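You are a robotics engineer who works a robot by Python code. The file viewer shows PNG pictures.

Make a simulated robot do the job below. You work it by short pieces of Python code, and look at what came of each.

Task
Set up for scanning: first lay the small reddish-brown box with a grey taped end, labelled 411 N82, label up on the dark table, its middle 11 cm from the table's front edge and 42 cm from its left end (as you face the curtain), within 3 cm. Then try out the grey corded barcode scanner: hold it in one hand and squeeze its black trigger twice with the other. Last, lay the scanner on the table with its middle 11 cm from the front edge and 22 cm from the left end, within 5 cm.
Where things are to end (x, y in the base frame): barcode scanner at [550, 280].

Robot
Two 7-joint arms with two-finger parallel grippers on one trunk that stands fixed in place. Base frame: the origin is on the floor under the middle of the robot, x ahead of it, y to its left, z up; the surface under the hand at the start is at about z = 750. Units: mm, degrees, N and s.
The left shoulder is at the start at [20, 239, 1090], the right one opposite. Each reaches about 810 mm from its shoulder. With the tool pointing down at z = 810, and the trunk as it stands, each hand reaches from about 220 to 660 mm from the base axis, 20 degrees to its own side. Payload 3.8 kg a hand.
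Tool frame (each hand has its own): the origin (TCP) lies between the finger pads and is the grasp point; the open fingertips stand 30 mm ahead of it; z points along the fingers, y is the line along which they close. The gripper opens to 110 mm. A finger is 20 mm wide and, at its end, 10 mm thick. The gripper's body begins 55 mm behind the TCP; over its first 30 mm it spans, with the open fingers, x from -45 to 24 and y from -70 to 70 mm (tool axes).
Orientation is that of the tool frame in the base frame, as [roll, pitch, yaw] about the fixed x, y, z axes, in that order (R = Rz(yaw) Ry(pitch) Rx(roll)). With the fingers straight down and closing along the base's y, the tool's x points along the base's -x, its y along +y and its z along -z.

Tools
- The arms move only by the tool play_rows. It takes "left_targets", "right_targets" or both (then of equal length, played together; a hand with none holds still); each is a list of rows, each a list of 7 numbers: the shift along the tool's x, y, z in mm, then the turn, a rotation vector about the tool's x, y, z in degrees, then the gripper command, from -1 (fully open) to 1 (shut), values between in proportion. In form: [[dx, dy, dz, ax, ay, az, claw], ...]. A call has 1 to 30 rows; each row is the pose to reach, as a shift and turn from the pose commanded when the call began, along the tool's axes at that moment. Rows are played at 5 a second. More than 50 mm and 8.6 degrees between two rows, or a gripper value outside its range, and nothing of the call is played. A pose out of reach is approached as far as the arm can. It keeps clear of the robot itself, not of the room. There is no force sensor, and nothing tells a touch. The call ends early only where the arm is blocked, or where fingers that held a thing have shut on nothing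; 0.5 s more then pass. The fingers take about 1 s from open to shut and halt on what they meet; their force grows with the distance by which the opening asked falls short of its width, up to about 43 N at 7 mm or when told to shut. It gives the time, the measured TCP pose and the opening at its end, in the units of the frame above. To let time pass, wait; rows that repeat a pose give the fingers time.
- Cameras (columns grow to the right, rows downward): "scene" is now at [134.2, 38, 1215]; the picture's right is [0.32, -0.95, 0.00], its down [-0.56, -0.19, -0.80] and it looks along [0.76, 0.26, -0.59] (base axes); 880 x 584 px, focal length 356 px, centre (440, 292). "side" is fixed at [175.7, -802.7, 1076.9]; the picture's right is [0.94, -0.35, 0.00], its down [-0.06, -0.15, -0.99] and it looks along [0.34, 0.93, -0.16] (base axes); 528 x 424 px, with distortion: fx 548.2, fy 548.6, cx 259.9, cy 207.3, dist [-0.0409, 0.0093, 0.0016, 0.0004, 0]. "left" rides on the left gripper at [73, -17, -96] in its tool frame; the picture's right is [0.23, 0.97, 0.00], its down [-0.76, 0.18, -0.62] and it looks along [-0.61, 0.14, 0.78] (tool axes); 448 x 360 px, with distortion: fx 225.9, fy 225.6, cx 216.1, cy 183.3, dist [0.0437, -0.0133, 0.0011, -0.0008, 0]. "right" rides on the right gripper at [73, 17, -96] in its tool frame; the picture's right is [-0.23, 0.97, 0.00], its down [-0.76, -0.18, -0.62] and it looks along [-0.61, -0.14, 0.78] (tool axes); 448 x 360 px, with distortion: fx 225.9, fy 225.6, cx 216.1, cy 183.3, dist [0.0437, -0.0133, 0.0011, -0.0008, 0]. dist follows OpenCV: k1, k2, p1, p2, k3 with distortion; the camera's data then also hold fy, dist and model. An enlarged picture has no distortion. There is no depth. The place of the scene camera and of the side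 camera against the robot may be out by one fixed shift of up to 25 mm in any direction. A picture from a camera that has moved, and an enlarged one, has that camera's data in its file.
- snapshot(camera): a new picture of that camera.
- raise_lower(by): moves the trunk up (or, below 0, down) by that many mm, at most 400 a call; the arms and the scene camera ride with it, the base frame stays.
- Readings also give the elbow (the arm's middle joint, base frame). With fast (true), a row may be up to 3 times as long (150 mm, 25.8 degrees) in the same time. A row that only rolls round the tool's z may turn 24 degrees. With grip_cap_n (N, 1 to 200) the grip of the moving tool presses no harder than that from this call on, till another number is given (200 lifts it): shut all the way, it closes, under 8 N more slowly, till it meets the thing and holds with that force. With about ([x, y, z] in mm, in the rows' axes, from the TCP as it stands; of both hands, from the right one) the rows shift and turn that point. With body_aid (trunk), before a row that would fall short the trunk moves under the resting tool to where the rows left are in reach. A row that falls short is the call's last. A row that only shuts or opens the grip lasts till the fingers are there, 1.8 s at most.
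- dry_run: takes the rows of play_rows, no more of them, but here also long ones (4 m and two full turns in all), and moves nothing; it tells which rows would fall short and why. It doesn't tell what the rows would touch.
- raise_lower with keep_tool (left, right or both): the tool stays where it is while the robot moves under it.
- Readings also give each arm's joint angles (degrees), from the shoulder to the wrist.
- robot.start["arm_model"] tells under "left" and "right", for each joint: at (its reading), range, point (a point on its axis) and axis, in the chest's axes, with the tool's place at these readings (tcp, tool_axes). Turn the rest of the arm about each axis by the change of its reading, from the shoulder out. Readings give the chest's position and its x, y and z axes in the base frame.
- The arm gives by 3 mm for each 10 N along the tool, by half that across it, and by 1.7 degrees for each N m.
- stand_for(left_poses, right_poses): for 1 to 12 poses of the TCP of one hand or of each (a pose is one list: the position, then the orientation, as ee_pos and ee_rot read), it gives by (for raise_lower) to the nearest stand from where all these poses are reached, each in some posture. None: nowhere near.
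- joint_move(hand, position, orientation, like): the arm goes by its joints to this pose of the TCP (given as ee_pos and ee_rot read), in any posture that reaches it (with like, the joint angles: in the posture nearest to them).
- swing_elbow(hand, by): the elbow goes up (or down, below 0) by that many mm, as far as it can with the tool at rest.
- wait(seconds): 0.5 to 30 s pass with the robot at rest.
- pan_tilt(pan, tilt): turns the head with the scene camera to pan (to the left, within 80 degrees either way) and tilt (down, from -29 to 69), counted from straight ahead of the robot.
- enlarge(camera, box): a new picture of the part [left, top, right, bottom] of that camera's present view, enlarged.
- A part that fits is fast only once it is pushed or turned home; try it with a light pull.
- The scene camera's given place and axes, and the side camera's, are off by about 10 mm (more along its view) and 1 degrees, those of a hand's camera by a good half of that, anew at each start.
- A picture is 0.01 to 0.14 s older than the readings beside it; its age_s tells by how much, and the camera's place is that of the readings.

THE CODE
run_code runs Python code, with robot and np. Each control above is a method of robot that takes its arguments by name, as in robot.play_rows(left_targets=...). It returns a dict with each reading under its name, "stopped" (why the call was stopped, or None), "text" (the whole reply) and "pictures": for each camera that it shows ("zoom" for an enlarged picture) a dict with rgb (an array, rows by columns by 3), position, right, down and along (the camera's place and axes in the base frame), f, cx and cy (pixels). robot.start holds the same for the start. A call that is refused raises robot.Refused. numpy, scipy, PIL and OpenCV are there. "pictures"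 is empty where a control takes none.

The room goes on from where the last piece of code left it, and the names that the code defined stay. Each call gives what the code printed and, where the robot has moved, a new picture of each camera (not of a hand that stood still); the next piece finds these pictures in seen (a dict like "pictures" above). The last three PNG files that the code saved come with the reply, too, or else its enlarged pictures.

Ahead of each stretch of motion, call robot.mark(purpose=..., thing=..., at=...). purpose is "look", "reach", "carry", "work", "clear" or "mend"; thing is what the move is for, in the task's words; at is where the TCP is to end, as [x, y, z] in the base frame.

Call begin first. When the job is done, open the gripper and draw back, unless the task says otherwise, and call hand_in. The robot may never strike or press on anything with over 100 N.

Request:
begin()

```text
The code runs in /workdir/runs/start0.
time: 0.0
left_ee_pos: [355.0, 391.7, 1062.7]
left_ee_rot: [179.9, 0.0, -180.0]
left_width: 110.2
left_joint angles: [100.5, 74.1, -71.8, 110.5, 103.6, -115.2, 39.9]
left_elbow: [129.7, 541.3, 1119.2]
right_ee_pos: [422.0, 1.5, 1076.9]
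right_ee_rot: [-179.9, -0.1, -180.0]
right_width: 110.0
right_joint angles: [99.3, 8.9, -70.3, 84.1, -82.4, 111.8, -101.8]
right_elbow: [336.6, -259.3, 1153.9]
trunk travel left (down, up): [-187.0, 383.0]
chest position: [0.4, 0.9, 1089.4]
chest axes: [[1.0, 0.0, 0.0], [0.0, 1.0, 0.0], [0.0, 0.0, 1.0]]
head pan, tilt: [18.5, 36.5]
at 0 s; pictures: scene, right, left, side
```

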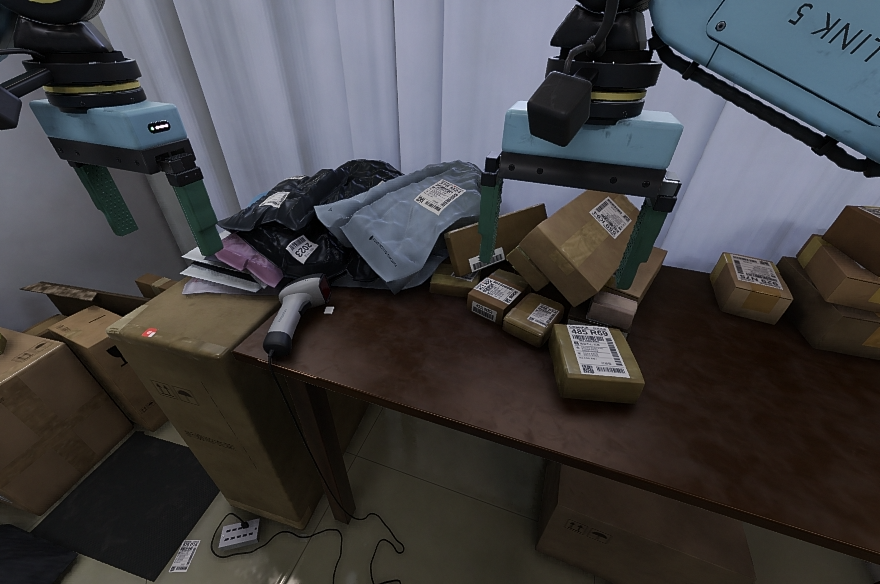

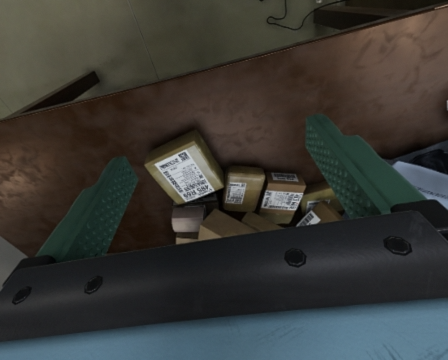

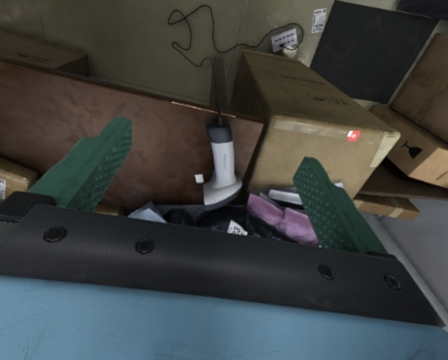

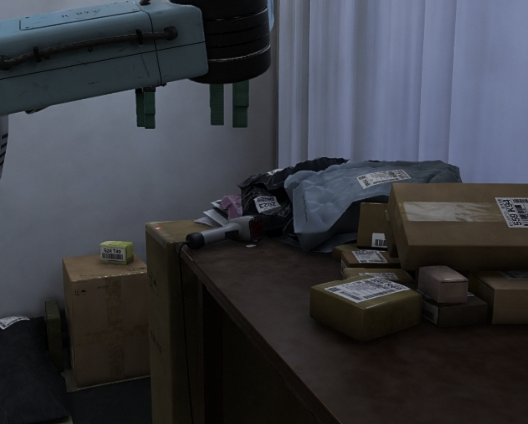

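```python
import json
from PIL import Image
print(robot.start.keys())
print(robot.start['arm_model'])
for k,p in robot.start['pictures'].items():
    print(k,{a:b for a,b in p.items() if a!='rgb'})
z1=robot.enlarge(camera='scene',box=[420,230,660,410])
z2=robot.enlarge(camera='scene',box=[230,260,380,380])
z3=robot.enlarge(camera='right',box=[200,140,340,240])
print(z1['text'])
```

```text
dict_keys(['stopped', 'text', 'time', 'left_ee_pos', 'left_ee_rot', 'left_width', 'left_joint angles', 'left_elbow', 'right_ee_pos', 'right_ee_rot', 'right_width', 'right_joint angles', 'right_elbow', 'trunk travel left (down, up)', 'chest position', 'chest axes', 'head pan, tilt', 'pictures', 'arm_model'])
{'left': {'at': [100.47, 74.13, -71.83, 110.53, 103.57, -115.17, 39.91], 'range': [[-66.0, 170.0], [-23.0, 147.0], [-147.0, 147.0], [2.0, 144.0], [-164.0, 164.0], [-115.0, 115.0], [-172.0, 172.0]], 'point': [[20.0, 169.8, 0.0], [20.0, 238.8, 0.0], [46.0, 331.8, 4.8], [131.6, 541.2, 30.0], [213.9, 509.9, 76.8], [354.4, 392.4, 162.9], [354.4, 392.4, 107.9]], 'axis': [[0.0, -1.0, 0.0], [-0.1818, 0.0, 0.9833], [-0.269, -0.9619, -0.0497], [0.4676, -0.0853, -0.8798], [-0.6943, 0.5806, -0.4253], [-0.6416, -0.7671, 0.0001], [0.0, 0.0001, 1.0]], 'slides': [False, False, False, False, False, False, False], 'tcp': [354.4, 392.4, -27.1], 'tool_axes': [[-1.0, -0.0001, 0.0], [-0.0001, 1.0, -0.0001], [0.0, -0.0001, -1.0]]}, 'right': {'at': [99.33, 8.9, -70.29, 84.07, -82.42, 111.79, -101.77], 'range': [[-66.0, 170.0], [-23.0, 147.0], [-147.0, 147.0], [2.0, 144.0], [-164.0, 164.0], [-115.0, 115.0], [-172.0, 172.0]], 'point': [[20.0, -169.8, 0.0], [20.0, -238.8, 0.0], [114.3, -253.8, 15.5], [336.9, -261.2, 62.2], [383.4, -182.0, 101.2], [421.7, 2.0, 176.3], [421.7, 2.0, 121.3]], 'axis': [[0.0, -1.0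, 0.0], [0.1622, 0.0, -0.9868], [0.9749, -0.1547, 0.1602], [-0.2042, -0.3333, 0.9205], [0.1893, 0.9091, 0.3711], [-0.979, 0.2039, 0.0], [0.0, 0.0, -1.0]], 'slides': [False, False, False, False, False, False, False], 'tcp': [421.7, 2.0, -13.7], 'tool_axes': [[-1.0, 0.0, 0.0], [0.0, 1.0, 0.0], [0.0, 0.0, -1.0]]}}
scene {'position': array([ 134.2,   38. , 1215. ]), 'right': array([ 0.318 , -0.9481,  0.    ]), 'down': array([-0.5637, -0.1891, -0.804 ]), 'along': array([ 0.7623,  0.2557, -0.5946]), 'f': 356.4, 'cx': 440.0, 'cy': 292.0, 'age_s': 0.047}
right {'position': array([ 349. ,   18.5, 1173.4]), 'right': array([ 2.274e-01,  9.739e-01, -2.000e-04]), 'down': array([ 0.7613, -0.1777,  0.6235]), 'along': array([ 0.6071, -0.142 , -0.7817]), 'f': 225.9, 'cx': 216.1, 'cy': 183.3, 'fy': 225.6, 'dist': array([ 0.0437, -0.0133,  0.0011, -0.0008,  0.    ]), 'model': 'radial', 'age_s': 0.046}
left {'position': array([ 280.9,  376.8, 1158.1]), 'right': array([-0.2276,  0.9737,  0.0013]), 'down': array([0.7629, 0.1775, 0.6217]), 'along': array([ 0.6052,  0.1425, -0.7833]), 'f': 225.9, 'cx': 216.1, 'cy': 183.3, 'fy': 225.6, 'dist': array([ 0.0437, -0.0133,  0.0011, -0.0008,  0.    ]), 'model': 'radial', 'age_s': 0.052}
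side {'position': array([ 175.7, -802.7, 1076.9]), 'right': array([ 0.9381, -0.3463,  0.    ]), 'down': array([-0.0555, -0.1504, -0.9871]), 'along': array([ 0.3419,  0.926 , -0.1604]), 'f': 548.2, 'cx': 259.9, 'cy': 207.3, 'fy': 548.6, 'dist': array([-0.0409,  0.0093,  0.0016,  0.0004,  0.    ]), 'model': 'radial', 'age_s': 0.118}
3.24 times; it has an f, cx and cy of its own
at 0 s; pictures: 002_zoom.png, 003_zoom.png, 004_zoom.png
```

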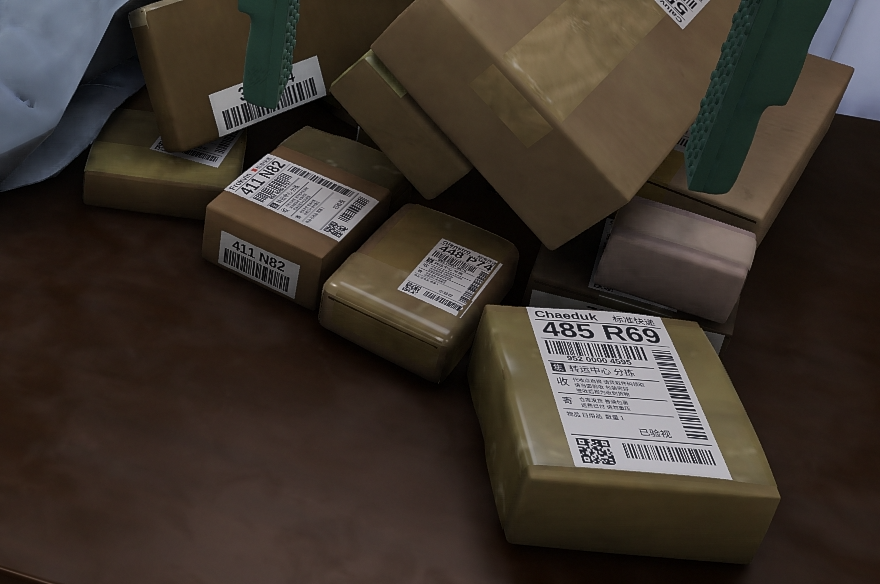

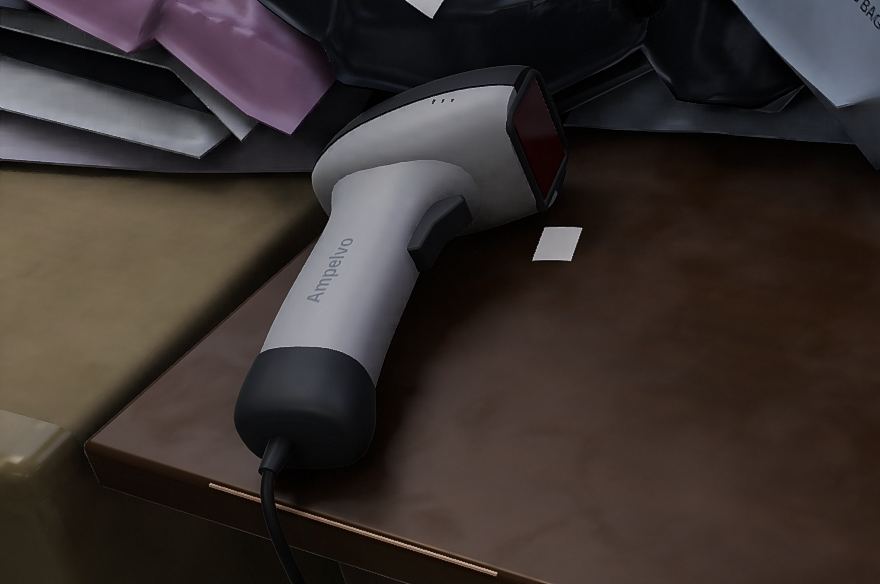

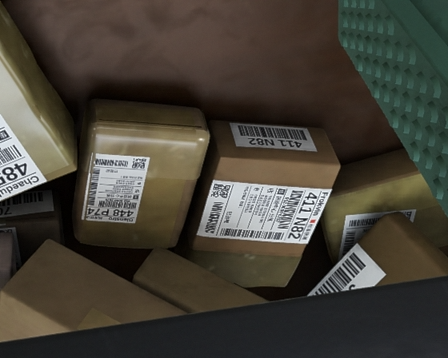

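```python
import cv2
from scipy.spatial.transform import Rotation as Rot
def ray(p,u,v):
    if 'dist' in p and p['dist'] is not None:
        K=np.array([[p['f'],0,p['cx']],[0,p.get('fy',p['f']),p['cy']],[0,0,1]])
        x,y=cv2.undistortPoints(np.array([[[u,v]]],float),K,np.array(p['dist'],float))[0,0]
    else:
        x=(u-p['cx'])/p['f'];y=(v-p['cy'])/p.get('fy',p['f'])
    d=np.array(p['right'])*x+np.array(p['down'])*y+np.array(p['along'])
    return np.array(p['position'],float),d/np.linalg.norm(d)
def onz(p,u,v,z):
    o,d=ray(p,u,v);return o+d*(z-o[2])/d[2]
def proj(p,P):
    P=np.array(P,float)-np.array(p['position'])
    c=np.array([P@p['right'],P@p['down'],P@p['along']])
    if 'dist' in p and p['dist'] is not None:
        K=np.array([[p['f'],0,p['cx']],[0,p.get('fy',p['f']),p['cy']],[0,0,1]])
        return cv2.projectPoints(c[None],np.zeros(3),np.zeros(3),K,np.array(p['dist'],float))[0][0,0]
    return np.array([p['cx']+p['f']*c[0]/c[2],p['cy']+p.get('fy',p['f'])*c[1]/c[2]])
def tri(*obs):
    A=np.zeros((3,3));b=np.zeros(3);rs=[]
    for p,u,v in obs:
        o,d=ray(p,u,v);M=np.eye(3)-np.outer(d,d);A+=M;b+=M@o;rs.append((o,M))
    X=np.linalg.solve(A,b)
    return X,[round(float(np.linalg.norm(M@(X-o))),1) for o,M in rs]
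np.set_printoptions(precision=1,suppress=True)
def Z(cam,box): return robot.enlarge(camera=cam,box=box)['pictures']['zoom']
S0=robot.start['pictures']
zs_box=z1['pictures']['zoom'];zs_sc=z2['pictures']['zoom'];zr_box=z3['pictures']['zoom']
zl_sc=Z('left',[160,100,290,220])
zd_sc=Z('side',[170,190,290,280])
zd_box=Z('side',[300,210,450,340])
```

```text
at 0 s; pictures: 005_zoom.png, 006_zoom.png, 007_zoom.png
```

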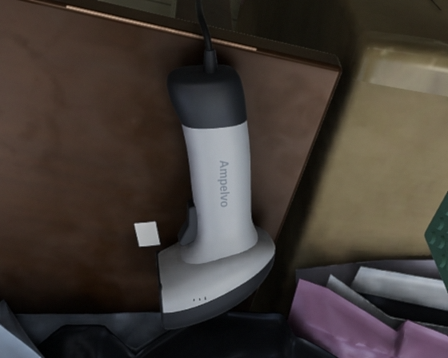

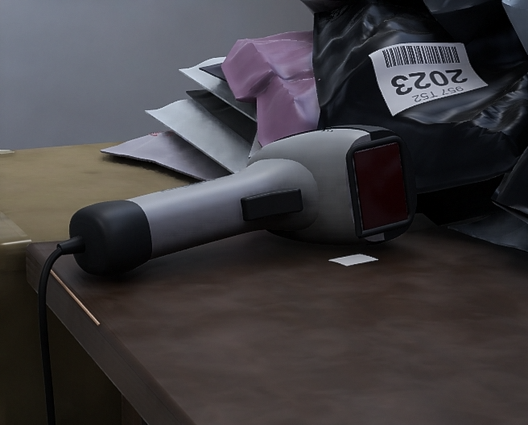

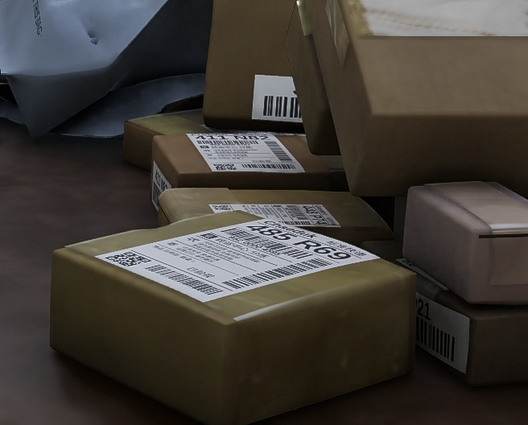

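```python
pts={'paper n-':[(572,261),(134,223),(347,266)],'paper n+':[(532,260),(156,221),(329,260)],'paper f+':[(545,227),(160,245),(359,254)],'paper f-':[(582,227),(139,247),(378,260)],
'corner':[(86,444),(341,68),(27,247)],'cordbase':[(280,441),(210,70),(80,244)],'slot':[(443,101),(200,299),(327,129)]}
for k,(a,b,c) in pts.items():
    print(k,'tri sl',tri((zs_sc,*a),(zl_sc,*b)),'ld',tri((zl_sc,*b),(zd_sc,*c)),'sd',tri((zs_sc,*a),(zd_sc,*c)))
    print('   z750',onz(zs_sc,*a,750),onz(zl_sc,*b,750),onz(zd_sc,*c,750))
print('front edge scene',[onz(S0['scene'],u,v,750) for u,v in [(233,351),(440,415),(879,548)]])
print('front edge right',[onz(S0['right'],u,v,750) for u,v in [(0,120),(224,63),(447,5)]])
print('front edge left',[onz(S0['left'],u,v,750) for u,v in [(0,59),(170,100),(263,123)]])
# box label corners
lab={'a':[(225,190),(333,190),(187,135)],'b':[(269,154),(305,244),(276,132)],'c':[(379,202),(197,235),(305,172)],'d':[(339,241),(213,180),(211,172)]}
for k,(a,b,c) in lab.items():
    print(k,'sr',tri((zs_box,*a),(zr_box,*b)),'rd',tri((zr_box,*b),(zd_box,*c)),'sd',tri((zs_box,*a),(zd_box,*c)))
```

```text
paper n- tri sl (array([561.8, 397.7, 779.2]), [0.2, 0.2]) ld (array([582.1, 397.3, 768.9]), [10.4, 10.4]) sd (array([589.4, 414. , 764.6]), [9.3, 9.3])
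   z750 [590.8 421.9 750. ] [583.2 399.4 750. ] [624.7 495.3 750. ]
paper n+ tri sl (array([556.4, 412.2, 780. ]), [0.4, 0.4]) ld (array([576.7, 412.5, 769.3]), [10.6, 10.6]) sd (array([584.2, 429.5, 765. ]), [9.2, 9.2])
   z750 [586.1 438.1 750. ] [577.7 415.1 750. ] [619.8 513.4 750. ]
paper f+ tri sl (array([576.2, 419. , 779.9]), [0.2, 0.2]) ld (array([597. , 419.6, 769.4]), [10.2, 10.2]) sd (array([604.4, 436.4, 765.2]), [9.2, 9.2])
   z750 [606.8 445.2 750. ] [599.4 422.4 750. ] [641.6 521.9 750. ]
paper f- tri sl (array([580.9, 404.8, 780.2]), [0.1, 0.1]) ld (array([602.9, 404.8, 768.8]), [10.2, 10.2]) sd (array([610.6, 422.7, 764.1]), [9.3, 9.3])
   z750 [611.8 430.2 750. ] [604.9 407.  750. ] [646.9 503.3 750. ]
corner tri sl (array([418.9, 495.2, 786.4]), [0.3, 0.3]) ld (array([431. , 499.1, 773.6]), [6.6, 6.6]) sd (array([436.4, 516.5, 768.9]), [5.1, 5.1])
   z750 [442.8 534.1 750. ] [432.8 506.7 750. ] [459.5 609.  750. ]
cordbase tri sl (array([430.7, 419.9, 801.5]), [0.6, 0.6]) ld (array([443.3, 420.5, 790.6]), [6.9, 6.9]) sd (array([448.3, 436.7, 786.1]), [6.0, 6.0])
   z750 [466.7 467.4 750. ] [453.  425.9 750. ] [491.4 605.9 750. ]
slot tri sl (array([567.9, 445.7, 839.8]), [1.0, 1.0]) ld (array([587.3, 447.1, 833.9]), [11.6, 11.6]) sd (array([594.1, 461.7, 831.5]), [10.0, 10.0])
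   z750 [673.5 543.8 750. ] [647.1 465.2 750. ] [759.3 930.2 750. ]
front edge scene [array([443.7, 533.3, 750. ]), array([436.9, 139.5, 750. ]), array([ 431.4, -377.7,  750. ])]
front edge right [array([ 432.6, -425. ,  750. ]), array([430.1,  13.1, 750. ]), array([432.5, 340.9, 750. ])]
front edge left [array([429.9,  65. , 750. ]), array([430.7, 328.4, 750. ]), array([433.6, 504.4, 750. ])]
a sr (array([765.5, 159.1, 746.5]), [12.4, 12.4]) rd (array([706.7, 125.9, 812.7]), [6.9, 6.9]) sd (array([722.8, 158.5, 797.9]), [12.9, 12.9])
b sr (array([825.5, 139.4, 742.2]), [14.0, 14.0]) rd (array([756. , 106.8, 813.3]), [8.6, 8.6]) sd (array([775.5, 141.2, 797.4]), [14.9, 14.9])
c sr (array([766.9,  52.6, 764.4]), [15.4, 15.4]) rd (array([730.3,  33.8, 810.3]), [6.8, 6.8]) sd (array([747.6,  64.9, 794.2]), [13.8, 13.8])
d sr (array([708.9,  69.7, 770.2]), [15.4, 15.4]) rd (array([679.3,  49.4, 812. ]), [6.0, 6.0]) sd (array([695.4,  81.9, 796.3]), [12.3, 12.3])
at 0 s; pictures: none, as the robot has not moved
```

```python
zs_lf=Z('scene',[70,150,250,270])
zs_rf=Z('scene',[460,170,680,316])
zd_f=Z('side',[125,60,265,160])
```

```text
at 0 s; pictures: 008_zoom.png, 009_zoom.png, 010_zoom.png
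```

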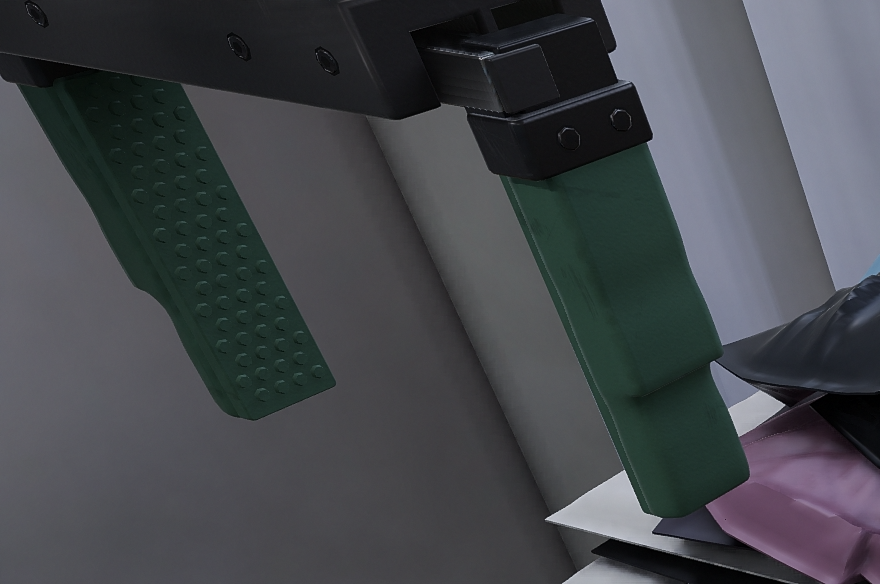

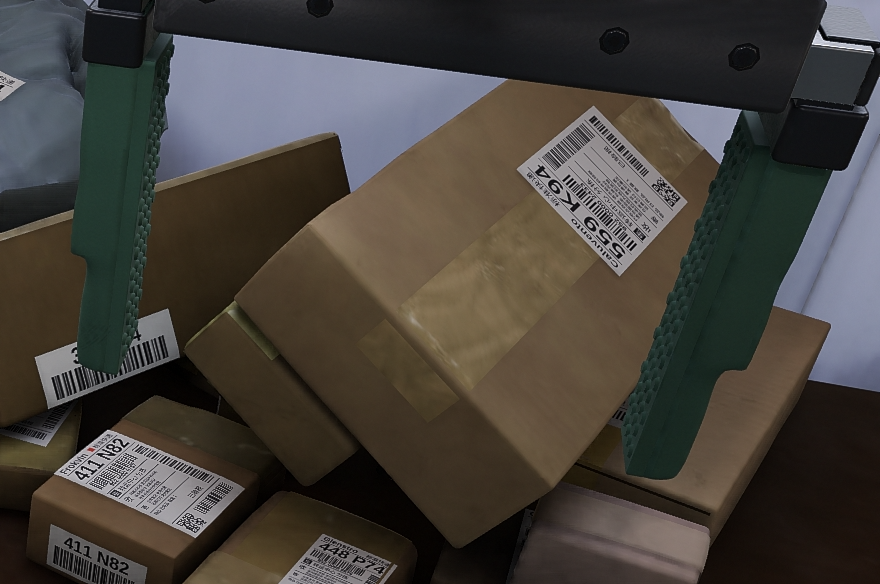

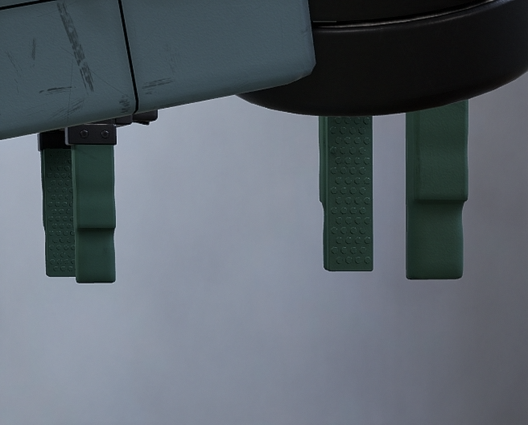

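```python
zl_f1=Z('left',[85,100,165,164])
zl_f2=Z('left',[275,140,355,204])
zr_f1=Z('right',[85,140,165,204])
zr_f2=Z('right',[280,100,360,164])
im=np.vstack([np.hstack([zl_f1['rgb'],zl_f2['rgb']]),np.hstack([zr_f1['rgb'],zr_f2['rgb']])])
Image.fromarray(im).save('f.png')
def T(st,h):
    return np.array(st[h+'_ee_pos'],float),Rot.from_euler('xyz',st[h+'_ee_rot'],degrees=True).as_matrix()
for h,cams in [('left',[zs_lf,zd_f,zl_f1,zl_f2]),('right',[zs_rf,zd_f,zr_f1,zr_f2])]:
    p,R=T(robot.start,h)
    for y in (55,-55):
        for x in (10,-10):
            P=p+R@np.array([x,y,30])
            print(h,x,y,P,[proj(c,P) for c in cams])
```

```text
left 10 55 [ 345.   446.8 1032.8] [array([314.6, 460.7]), array([ 48.4, 320.2]), array([1191.7,  322.7]), array([134.9,  99.4])]
left -10 55 [ 365.   446.8 1032.8] [array([401.3, 419.4]), array([ 82.3, 319.8]), array([1120.2,  455.6]), array([ 63.6, 231.9])]
left 10 -55 [ 345.   336.8 1032.6] [array([717.4, 547.2]), array([ 76.4, 327.4]), array([210.2, 115.7]), array([-844.1, -107. ])]
left -10 -55 [ 365.   336.8 1032.6] [array([793.9, 499. ]), array([113.2, 326.9]), array([213.7, 280.5]), array([-840.5,   57.2])]
right 10 55 [ 411.9   56.4 1046.8] [array([239.1, 376.1]), array([331.8, 316.2]), array([1223. , -120.6]), array([140.8, 102.2])]
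right -10 55 [ 431.9   56.4 1046.8] [array([251.8, 332.9]), array([376.6, 315.7]), array([1221.3,   44. ]), array([139.1, 267.2])]
right 10 -55 [ 411.9  -53.6 1047. ] [array([786.3, 467.3]), array([409.1, 325. ]), array([248.8,  86.9]), array([-835.9,  310.2])]
right -10 -55 [ 431.9  -53.6 1047. ] [array([772.6, 415.5]), array([458.9, 324.4]), array([321.7, 219.7]), array([-762.9,  443.3])]
at 0 s; pictures: f.png
```

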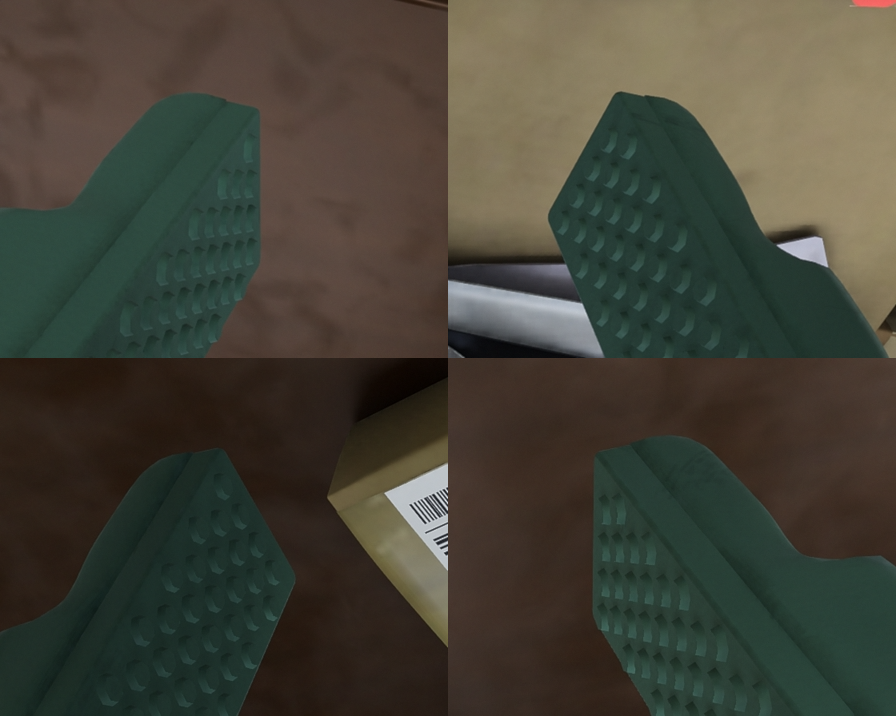

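```python
from scipy.optimize import least_squares
CAMS=['scene','side','left','right']
# correction in camera frame: shift (3), rotvec (3)
def corr(p,c):
    q=dict(p);B=np.array([p['right'],p['down'],p['along']],float).T
    u,_,vt=np.linalg.svd(B);B=u@vt
    q['position']=np.array(p['position'],float)+B@c[:3]
    B2=B@Rot.from_rotvec(np.radians(c[3:6])).as_matrix()
    q['right'],q['down'],q['along']=B2.T
    return q
fobs=[('left',zl_f1,'left',1,-1,259,108),('left',zl_f1,'left',-1,-1,260,263),('left',zl_f2,'left',1,1,170,92),('left',zl_f2,'left',-1,1,100,217),
('right',zr_f1,'right',1,-1,222,90),('right',zr_f1,'right',-1,-1,295,222),('right',zr_f2,'right',1,1,147,99),('right',zr_f2,'right',-1,1,145,256),
('scene',zs_lf,'left',1,1,254,420),('scene',zs_lf,'left',-1,1,336,384),('scene',zs_lf,'left',1,-1,645,513),
('scene',zs_rf,'right',1,1,119,375),('scene',zs_rf,'right',1,-1,627,474),('scene',zs_rf,'right',-1,-1,621,428),
('side',zd_f,'left',1,1,48,277),('side',zd_f,'left',1,-1,76,283),('side',zd_f,'right',1,1,328,271),('side',zd_f,'right',-1,1,373,271),('side',zd_f,'right',1,-1,407,279)]
tie={}
for k,(a,b,c) in pts.items(): tie[k]=[('scene',zs_sc,*a),('left',zl_sc,*b),('side',zd_sc,*c)]
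for k,(a,b,c) in lab.items(): tie['lab'+k]=[('scene',zs_box,*a),('right',zr_box,*b),('side',zd_box,*c)]
tie['fl1']=[('scene',zs_box,222,231),('right',zr_box,317,151)]
tie['fl2']=[('scene',zs_box,300,266),('right',zr_box,236,146)]
tie['fl3']=[('scene',zs_box,294,298),('right',zr_box,230,122)]
tie['fl4']=[('scene',zs_box,218,262),('right',zr_box,307,128)]
tie['448a']=[('scene',zs_box,398,289),('right',zr_box,150,157),('side',zd_box,210,204)]
tie['448b']=[('scene',zs_box,461,318),('right',zr_box,92,153)]
tie['448c']=[('scene',zs_box,502,264),('right',zr_box,82,219)]
tie['448d']=[('scene',zs_box,443,238),('right',zr_box,137,221),('side',zd_box,324,206)]
tie['485a']=[('scene',zs_box,575,467),('side',zd_box,95,256)]
tie['485b']=[('scene',zs_box,733,479),('side',zd_box,203,301)]
tie['485c']=[('scene',zs_box,660,316),('side',zd_box,380,258)]
def BA(verbose=True):
    keys=list(tie)
    x0=np.concatenate([np.zeros(24),[9.7,55.5,30,750]]+[tri(*[(p,u,v) for c,p,u,v in tie[k]])[0] for k in keys])
    def res(x):
        C={c:x[6*i:6*i+6] for i,c in enumerate(CAMS)};r=[]
        for c in CAMS:
            s=(18,1.0) if c in('scene','side') else (4,0.5)
            r+=list(C[c][:3]/s[0])+list(C[c][3:]/s[1])
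        w,yy,zz,tz=x[24:28];r+=[(w-10)/0.5,(yy-55.5)/0.7,(zz-30)/0.7,(tz-750)/15]
        for c,p,h,sx,sy,u,v in fobs:
            P,R=T(robot.start,h);X=P+R@np.array([sx*w,sy*yy,zz]);q=corr(p,C[c])
            d=np.linalg.norm(X-q['position'])
            r+=list((proj(q,X)-[u,v])*d/p['f']/(0.3 if c==h else 0.9))
        for i,k in enumerate(keys):
            X=x[28+3*i:31+3*i]
            for c,p,u,v in tie[k]:
                q=corr(p,C[c]);d=np.linalg.norm(X-q['position'])
                r+=list((proj(q,X)-[u,v])*d/p['f']/0.8)
            if k.startswith('paper'): r.append((X[2]-tz)/0.5)
        return np.array(r)
    s=least_squares(res,x0,loss='soft_l1')
    x=s.x;C={c:x[6*i:6*i+6] for i,c in enumerate(CAMS)}
    if verbose:
        print('cost',s.cost,len(s.fun),np.abs(s.fun).max());print(C,x[24:28])
        for i,k in enumerate(keys):print(k,x[28+3*i:31+3*i])
    return C,x[27]
C,TZ=BA()
print('front edge scene',[onz(corr(S0['scene'],C['scene']),u,v,TZ) for u,v in [(233,351),(440,415),(879,548)]])
print('front edge right',[onz(corr(S0['right'],C['right']),u,v,TZ) for u,v in [(0,120),(224,63),(447,5)]])
print('front edge left',[onz(corr(S0['left'],C['left']),u,v,TZ) for u,v in [(0,59),(170,100),(263,123)]])
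```

```text
cost 16.04983592519632 184 1.827791920128217
{'scene': array([ 23.1,   2. , -14.8,  -0. ,   0.4,  -1.4]), 'side': array([ 4.7,  1.7,  4.9, -1.1, -0.3, -0.1]), 'left': array([-3.3,  1.8, -2.7,  0. , -0.5, -0.1]), 'right': array([ 1.3, -0.6,  3.7, -0.1,  0. ,  0.1])} [  9.5  55.6  30.  749.4]
paper n- [587.8 391.9 749.4]
paper n+ [582.6 407.8 749.3]
paper f+ [603.3 415.1 749.4]
paper f- [608.8 400.  749.4]
corner [436.5 501.2 747.5]
cordbase [448.1 417.5 768. ]
slot [594.3 444.8 813.9]
laba [716.3 131.7 793. ]
labb [766.3 113.  793.5]
labc [738.5  36.7 793. ]
labd [687.7  53.  794.1]
fl1 [691.  125.3 779.9]
fl2 [673.3  72.1 780.8]
fl3 [669.5  72.5 758.4]
fl4 [688.6 125.2 756.6]
448a [663.6  13.9 788.3]
448b [651.  -23.1 788.3]
448c [708.7 -41.7 788.2]
448d [723.4  -4.9 786.4]
485a [545.7 -83.  803.3]
485b [ 563.1 -153.1  803.5]
485c [ 674.3 -124.9  801.6]
front edge scene [array([436.6, 498.8, 749.4]), array([439. , 107.6, 749.4]), array([ 445.7, -428.7,  749.4])]
front edge right [array([ 434.5, -420.7,  749.4]), array([432.5,  14.3, 749.4]), array([435.3, 340.3, 749.4])]
front edge left [array([432.5,  52.9, 749.4]), array([433.4, 320.9, 749.4]), array([436.4, 498.4, 749.4])]
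at 0 s; pictures: none, as the robot has not moved
```

```python
from PIL import ImageDraw
def projN(p,P):
    P=np.array(P,float)-np.array(p['position'])
    c=np.stack([P@p['right'],P@p['down'],P@p['along']],-1)
    x=c[...,0]/c[...,2];y=c[...,1]/c[...,2]
    if p.get('dist') is not None:
        k1,k2,p1,p2,k3=p['dist'];r2=x*x+y*y;g=1+k1*r2+k2*r2*r2
        x,y=x*g+2*p1*x*y+p2*(r2+2*x*x),y*g+p1*(r2+2*y*y)+2*p2*x*y
    return np.stack([p['cx']+p['f']*x,p['cy']+p.get('fy',p['f'])*y],-1)
def gam(im,g=0.6): return (255*(im/255.)**g).astype(np.uint8)
def ortho(p,z,xr,yr,s=4,g=0.65,step=20):
    xs=np.arange(xr[1],xr[0],-1/s);ys=np.arange(yr[1],yr[0],-1/s)
    X,Y=np.meshgrid(xs,ys,indexing='ij');uv=projN(p,np.stack([X,Y,np.full_like(X,z)],-1)).astype(np.float32)
    im=Image.fromarray(gam(cv2.remap(np.ascontiguousarray(p['rgb']),uv[...,0],uv[...,1],cv2.INTER_CUBIC),g));d=ImageDraw.Draw(im,'RGBA')
    for x in range(int(np.ceil(xr[0]/step))*step,int(xr[1]),step):
        d.line([(0,(xr[1]-x)*s),(im.width,(xr[1]-x)*s)],fill=(0,255,255,70));d.text((2,(xr[1]-x)*s),str(x),fill='yellow')
    for y in range(int(np.ceil(yr[0]/step))*step,int(yr[1]),step):
        d.line([((yr[1]-y)*s,0),((yr[1]-y)*s,im.height)],fill=(0,255,255,70));d.text(((yr[1]-y)*s,2),str(y),fill='yellow')
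    return im
ortho(corr(zr_box,C['right']),793,(620,840),(-40,200)).save('o1.png')
ortho(corr(zs_box,C['scene']),793,(620,840),(-40,200)).save('o2.png')
zs_b2=Z('scene',[440,250,590,350]);Image.fromarray(gam(zs_b2['rgb'])).save('o3.png')
```

```text
at 0 s; pictures: o1.png, o2.png, o3.png
```

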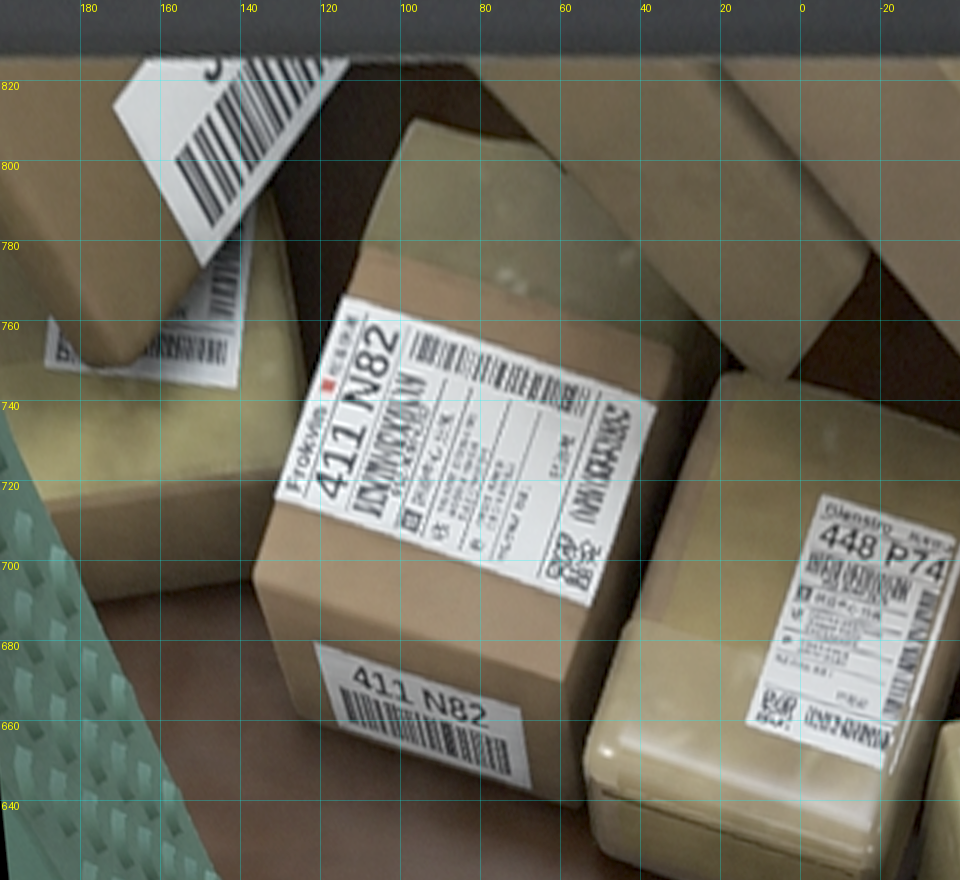

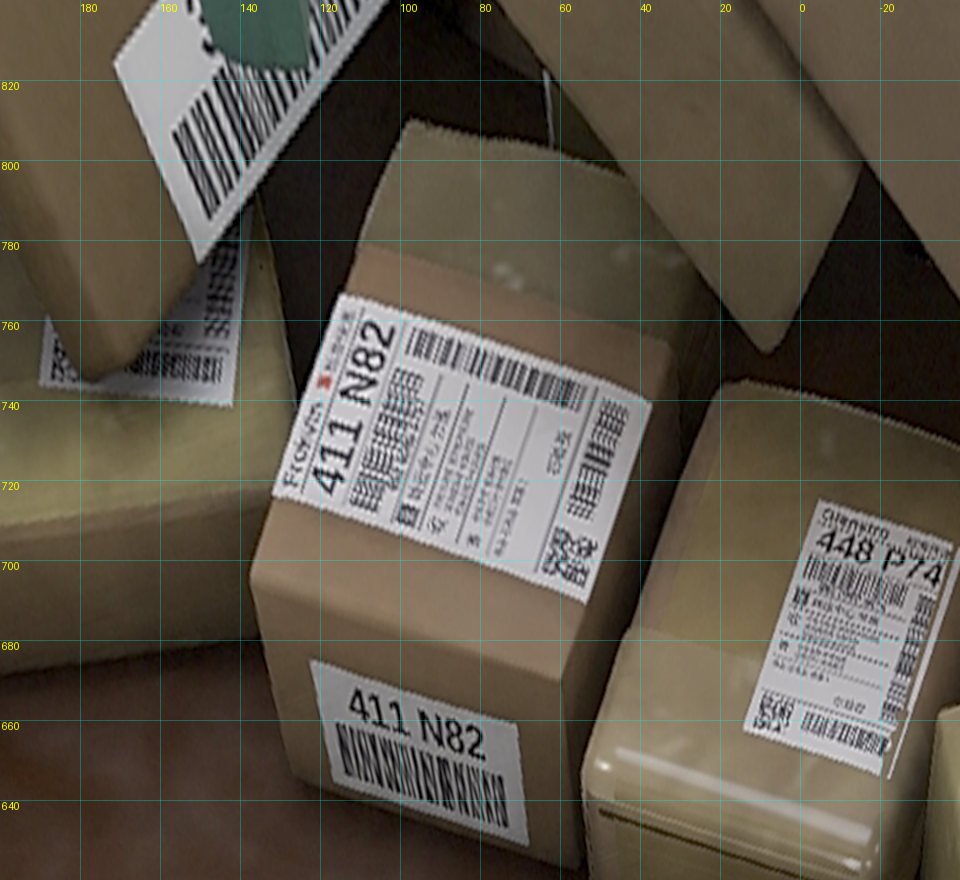

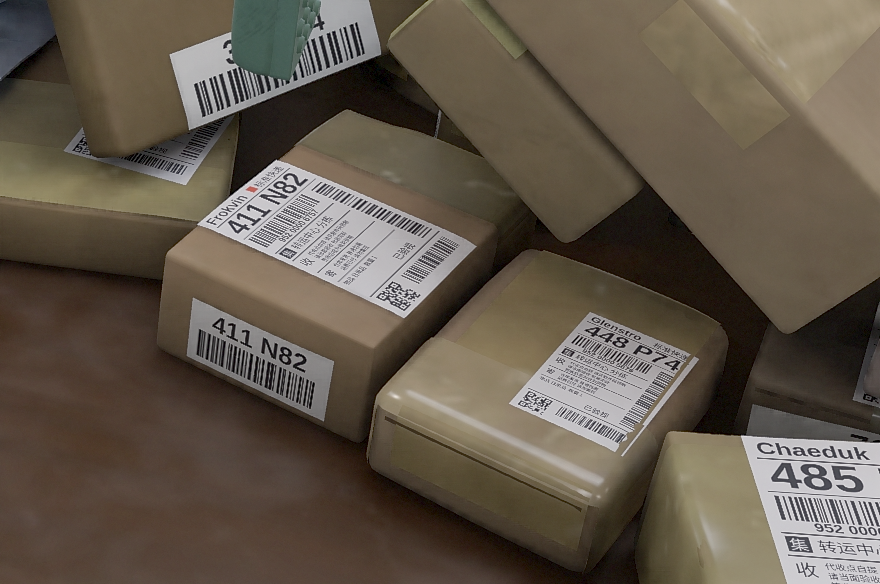

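```python
zd_b2=Z('side',[325,170,455,290]);Image.fromarray(gam(zd_b2['rgb'])).resize((1056,850),Image.LANCZOS).save('o1.png');print(zd_b2['rgb'].shape)
zs_b3=Z('scene',[420,170,680,342]);Image.fromarray(gam(zs_b3['rgb'])).save('o2.png')
zs_h=Z('scene',[400,0,760,240]);Image.fromarray(gam(zs_h['rgb'])).save('o3.png')
```

```text
(425, 528, 3)
at 0 s; pictures: o1.png, o2.png, o3.png
```

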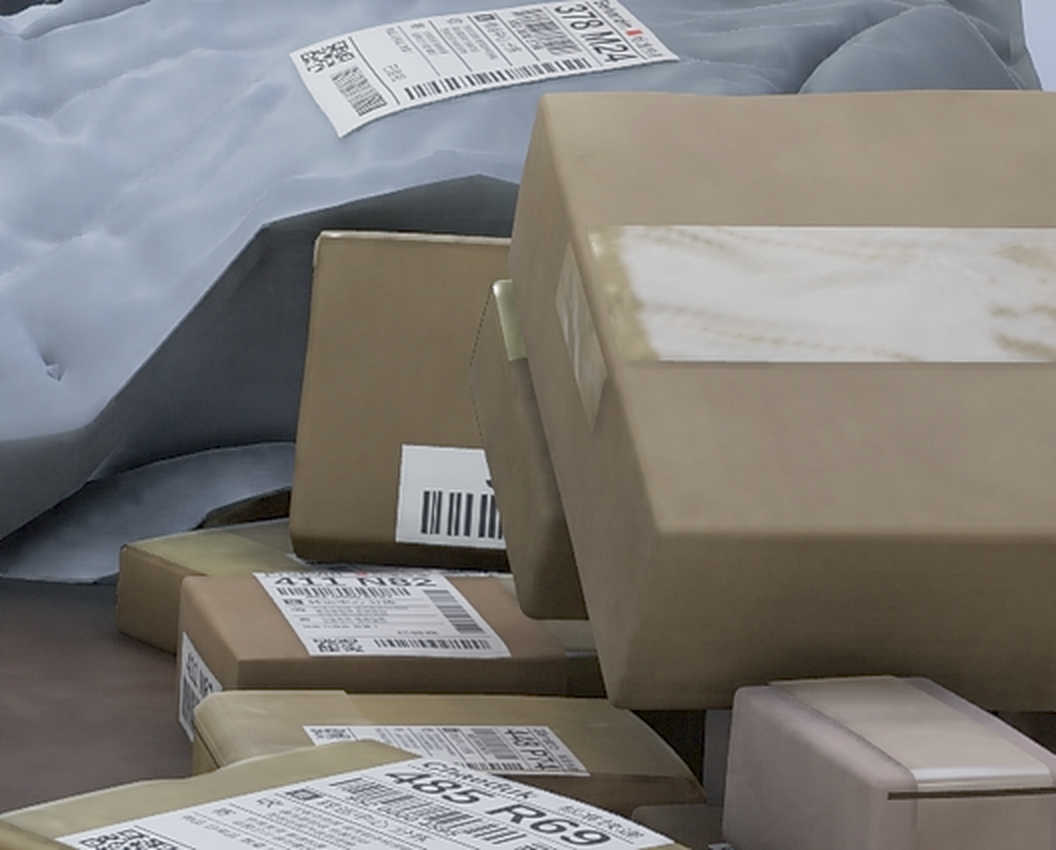

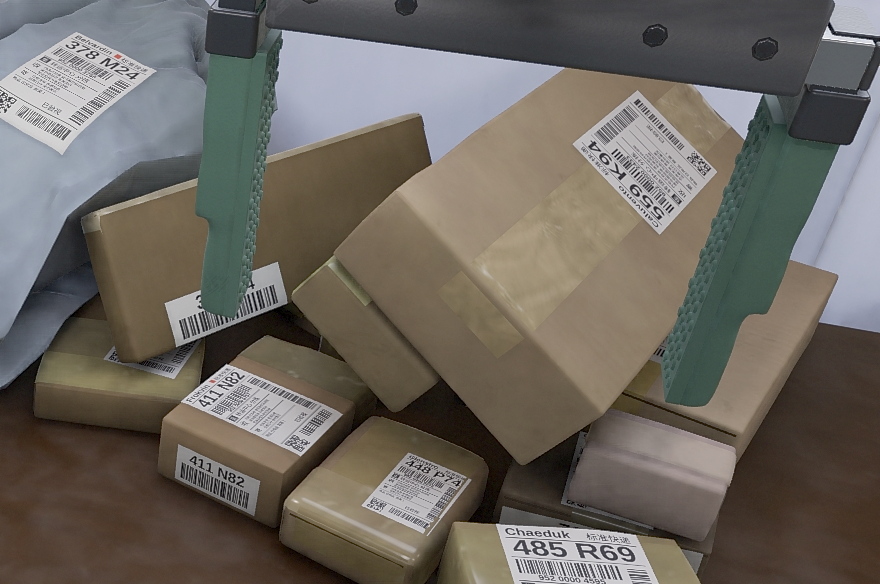

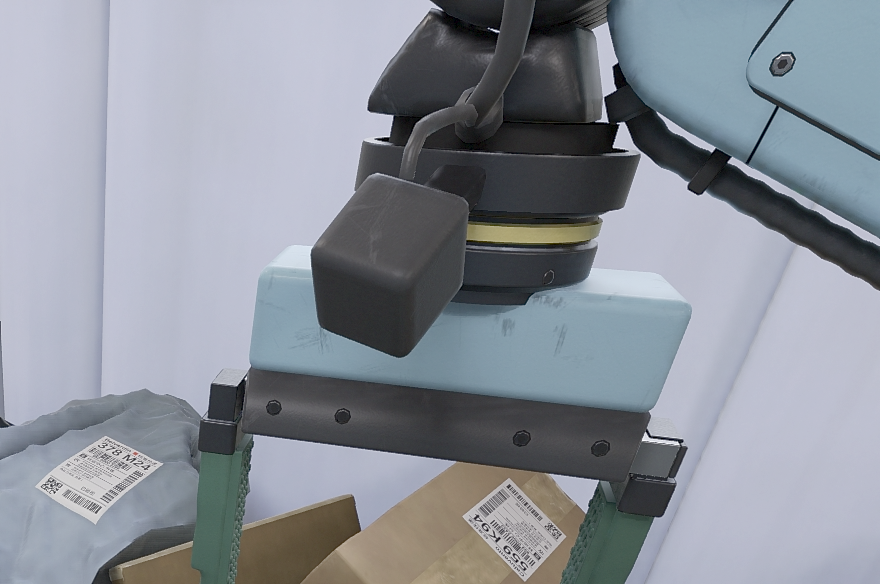

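```python
a=corr(zs_b3,C['scene']);b=corr(zd_b2,C['side'])
for k,(u,v,u2,v2) in {'big top-left':(396,190,542,95),'big top-right':(603,413,660,532),'big bot-right':(523,465,612,707),'big bot-left':(334,252,509,215),
 'lean topleft':(334,258,493,281),'lean left':(292,295,470,370),'lean bottom':(394,412,525,617),'stand top':(100,212,320,232),'stand bot':(124,363,296,560),
 'flat fl top':(36,381,121,547),'flat fl bot':(34,414,118,630),'411 FL top':(163,418,182,578),'411 FR top':(282,474,239,660),'448 far left':(372,417,630,699),'485 far left':(453,522,380,742)}.items():
    print(k,tri((a,u,v),(b,u2/2,v2/2)))
ortho(corr(zl_sc,C['left']),778,(420,640),(360,520),s=4).save('o1.png')
zs_sc2=Z('scene',[250,270,350,370]);Image.fromarray(gam(zs_sc2['rgb'])).save('o2.png')
zd_sc2=Z('side',[180,200,270,265]);Image.fromarray(gam(zd_sc2['rgb'])).resize((1056,850),Image.LANCZOS).save('o3.png')
```

```text
big top-left (array([737.3,  32.1, 941.9]), [0.4, 0.4])
big top-right (array([689.7, -92.7, 861.5]), [0.2, 0.2])
big bot-right (array([699. , -64.7, 812.2]), [0.3, 0.3])
big bot-left (array([743.1,  57.9, 902.2]), [4.7, 4.7])
lean topleft (array([743.4,  58.5, 890.5]), [2.3, 2.3])
lean left (array([749.6,  78.8, 860.6]), [0.5, 0.5])
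lean bottom (array([722.9,   8. , 812.6]), [0.3, 0.3])
stand top (array([778. , 206.8, 876.3]), [1.0, 1.0])
stand bot (array([757.8, 180.1, 782.4]), [0.8, 0.8])
flat fl top (array([725. , 228.8, 777.4]), [0.8, 0.8])
flat fl bot (array([725.3, 230.1, 750.6]), [0.7, 0.7])
411 FL top (array([695.9, 137.3, 792.8]), [0.4, 0.4])
411 FR top (array([670.9,  60.4, 791.8]), [0.2, 0.2])
448 far left (array([762.1,  19.6, 781.7]), [2.2, 2.2])
485 far left (array([655.5, -33.9, 798.5]), [0.7, 0.7])
at 0 s; pictures: o1.png, o2.png, o3.png
```

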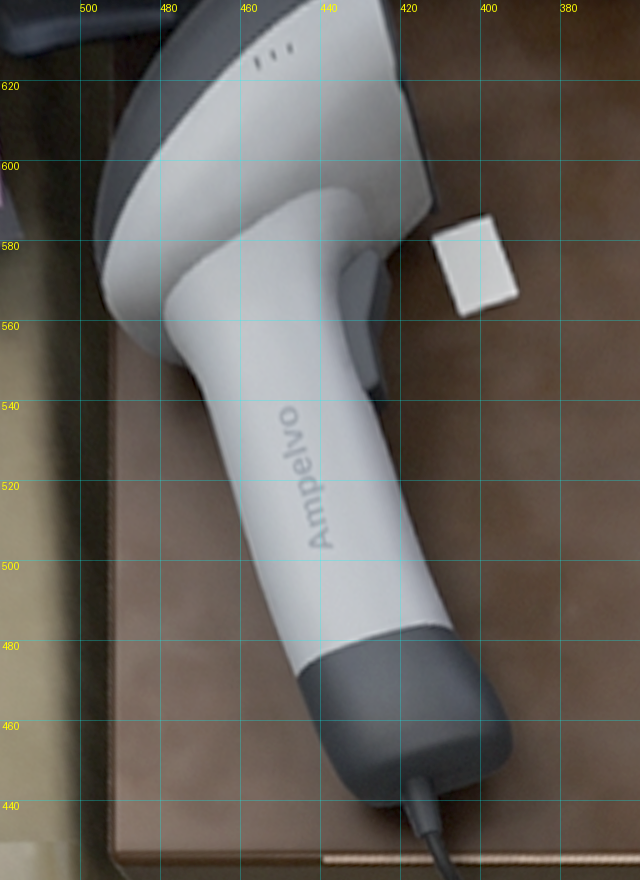

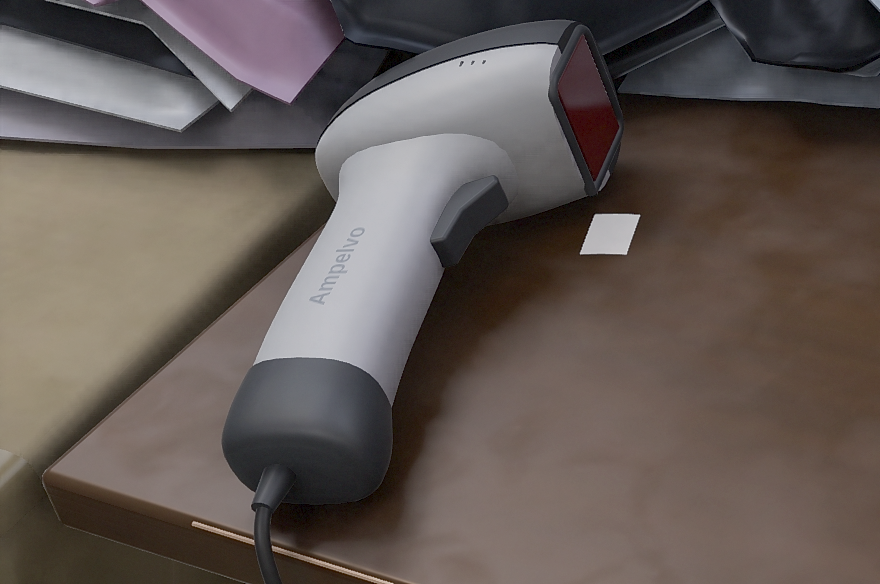

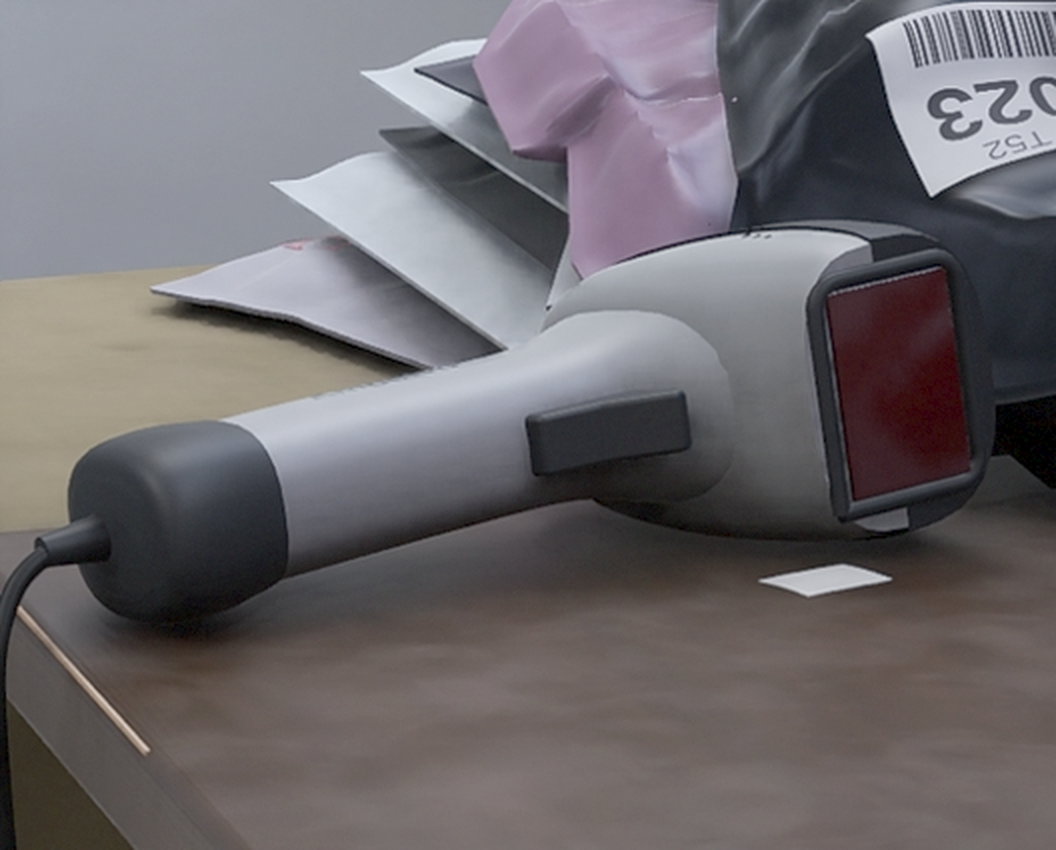

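```python
yaw=np.radians(-18.8);U=np.array([np.cos(yaw),np.sin(yaw),0]);V=np.array([-np.sin(yaw),np.cos(yaw),0]);EZ=np.array([0,0,1.]);F=np.array([683.3,98.8,0])
def bx(P): P=np.array(P)-F;return np.array([P@U,P@V,P[2]])
a=corr(zs_b2,C['scene']);r=corr(zr_box,C['right'])
for k,(u,v,z) in {'411 BR':(361,441,750),'411 BL':(157,346,750),'411 TR':(374,350,793),'411 TL':(166,253,793),'411 far R':(497,226,793),'448 BL':(369,465,750),'448 BR':(572,572,750),'448 TL':(376,398,783),'448 mid':(432,339,785),'448 far':(524,252,785)}.items():
    print(k,bx(onz(a,u,v,z)))
for k in ['laba','labb','labc','labd','448a','448b','448c','448d']:
    print(k,bx(tri(*[(corr(p,C[c]),u,v) for c,p,u,v in tie[k]])[0]))
print('448 tape edge',bx(tri((a,434,338),(b,346/2,691/2))[0]))
AM=robot.start['arm_model']
def fk(h,q,chest=None,allp=False):
    m=AM[h];R=np.eye(3);t=np.zeros(3);ps=[]
    for i in range(7):
        p=np.array(m['point'][i]);ax=np.array(m['axis'][i]);ps.append(R@p+t)
        Ri=Rot.from_rotvec(ax/np.linalg.norm(ax)*np.radians(q[i]-m['at'][i])).as_matrix()
        t=t+R@(p-Ri@p);R=R@Ri
    c=np.array(chest if chest is not None else robot.start['chest position'])
    out=(R@np.array(m['tcp'])+t+c,R@np.array(m['tool_axes']).T)
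    return out+(np.array(ps)+c,) if allp else out
def Rtool(yaw,tilt,roll=0):
    # fingers down, tilted forward by tilt, rolled about the forward axis, then yawed
    R0=np.diag([-1.,1,-1])
    return (Rot.from_euler('z',yaw,degrees=True)*Rot.from_euler('x',roll,degrees=True)*Rot.from_euler('y',-tilt,degrees=True)).as_matrix()@R0
def rowof(P0,R0,P,R,g):
    return [float(v) for v in list(R0.T@(np.array(P)-P0))+list(np.degrees(Rot.from_matrix(R0.T@R).as_rotvec()))+[g]]
def gw(w): return 1-2*w/110
ST=robot.start
P0,R0=T(ST,'left')
for tilt in (25,30,35,40,45):
    R=Rtool(-18.8,tilt);tip=F+U*22+EZ*777;P=tip-30*R[:,2]
    rows=[rowof(P0,R0,P-R[:,2]*50+EZ*30,R,-1),rowof(P0,R0,P,R,-1),rowof(P0,R0,P-U*90+EZ*5,R,-1),rowof(P0,R0,[500,97,P[2]],R,-1)]
    print(tilt,P,R[:,2],robot.dry_run(left_targets=rows)['text'])
zc=Z('scene',[190,380,490,580]);Image.fromarray(gam(zc['rgb'])).save('o1.png')
zg=Z('scene',[480,290,540,340]);Image.fromarray(gam(zg['rgb'])).save('o2.png')
zg2=Z('right',[235,160,305,216]);Image.fromarray(gam(zg2['rgb'])).resize((896,716),Image.LANCZOS).save('o3.png')
```

```text
411 BR [  3.  -40.9 750. ]
411 BL [  0.9  41.8 750. ]
411 TR [ -0.9 -41.8 793. ]
411 TL [ -0.4  40.6 793. ]
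411 far R [ 87.8 -41.  793. ]
448 BL [ -5.9 -49.  750. ]
448 BR [  -8.8 -124.4  750. ]
448 TL [-10.6 -49.5 783. ]
448 mid [ 25.9 -49.9 785. ]
448 far [ 90.6 -51.7 785. ]
laba [ 20.6  41.7 793. ]
labb [ 73.9  40.3 793.7]
labc [ 72.2 -41.  793. ]
labd [ 18.9 -41.9 794. ]
448a [  8.8 -86.7 788.3]
448b [   8.7 -125.8  788.3]
448c [  69.3 -124.8  788.2]
448d [ 71.1 -85.3 786.3]
448 tape edge [ 26.5 -50.4 785.9]
25 [692.1  95.8 804.2] [ 0.4 -0.1 -0.9] every row is in reach
30 [689.9  96.5 803. ] [ 0.5 -0.2 -0.9] every row is in reach
35 [687.8  97.3 801.6] [ 0.5 -0.2 -0.8] every row is in reach
40 [685.9  97.9 800. ] [ 0.6 -0.2 -0.8] every row is in reach
45 [684.   98.5 798.2] [ 0.7 -0.2 -0.7] every row is in reach
at 0 s; pictures: scene, side, o1.png, o2.png, o3.png
```

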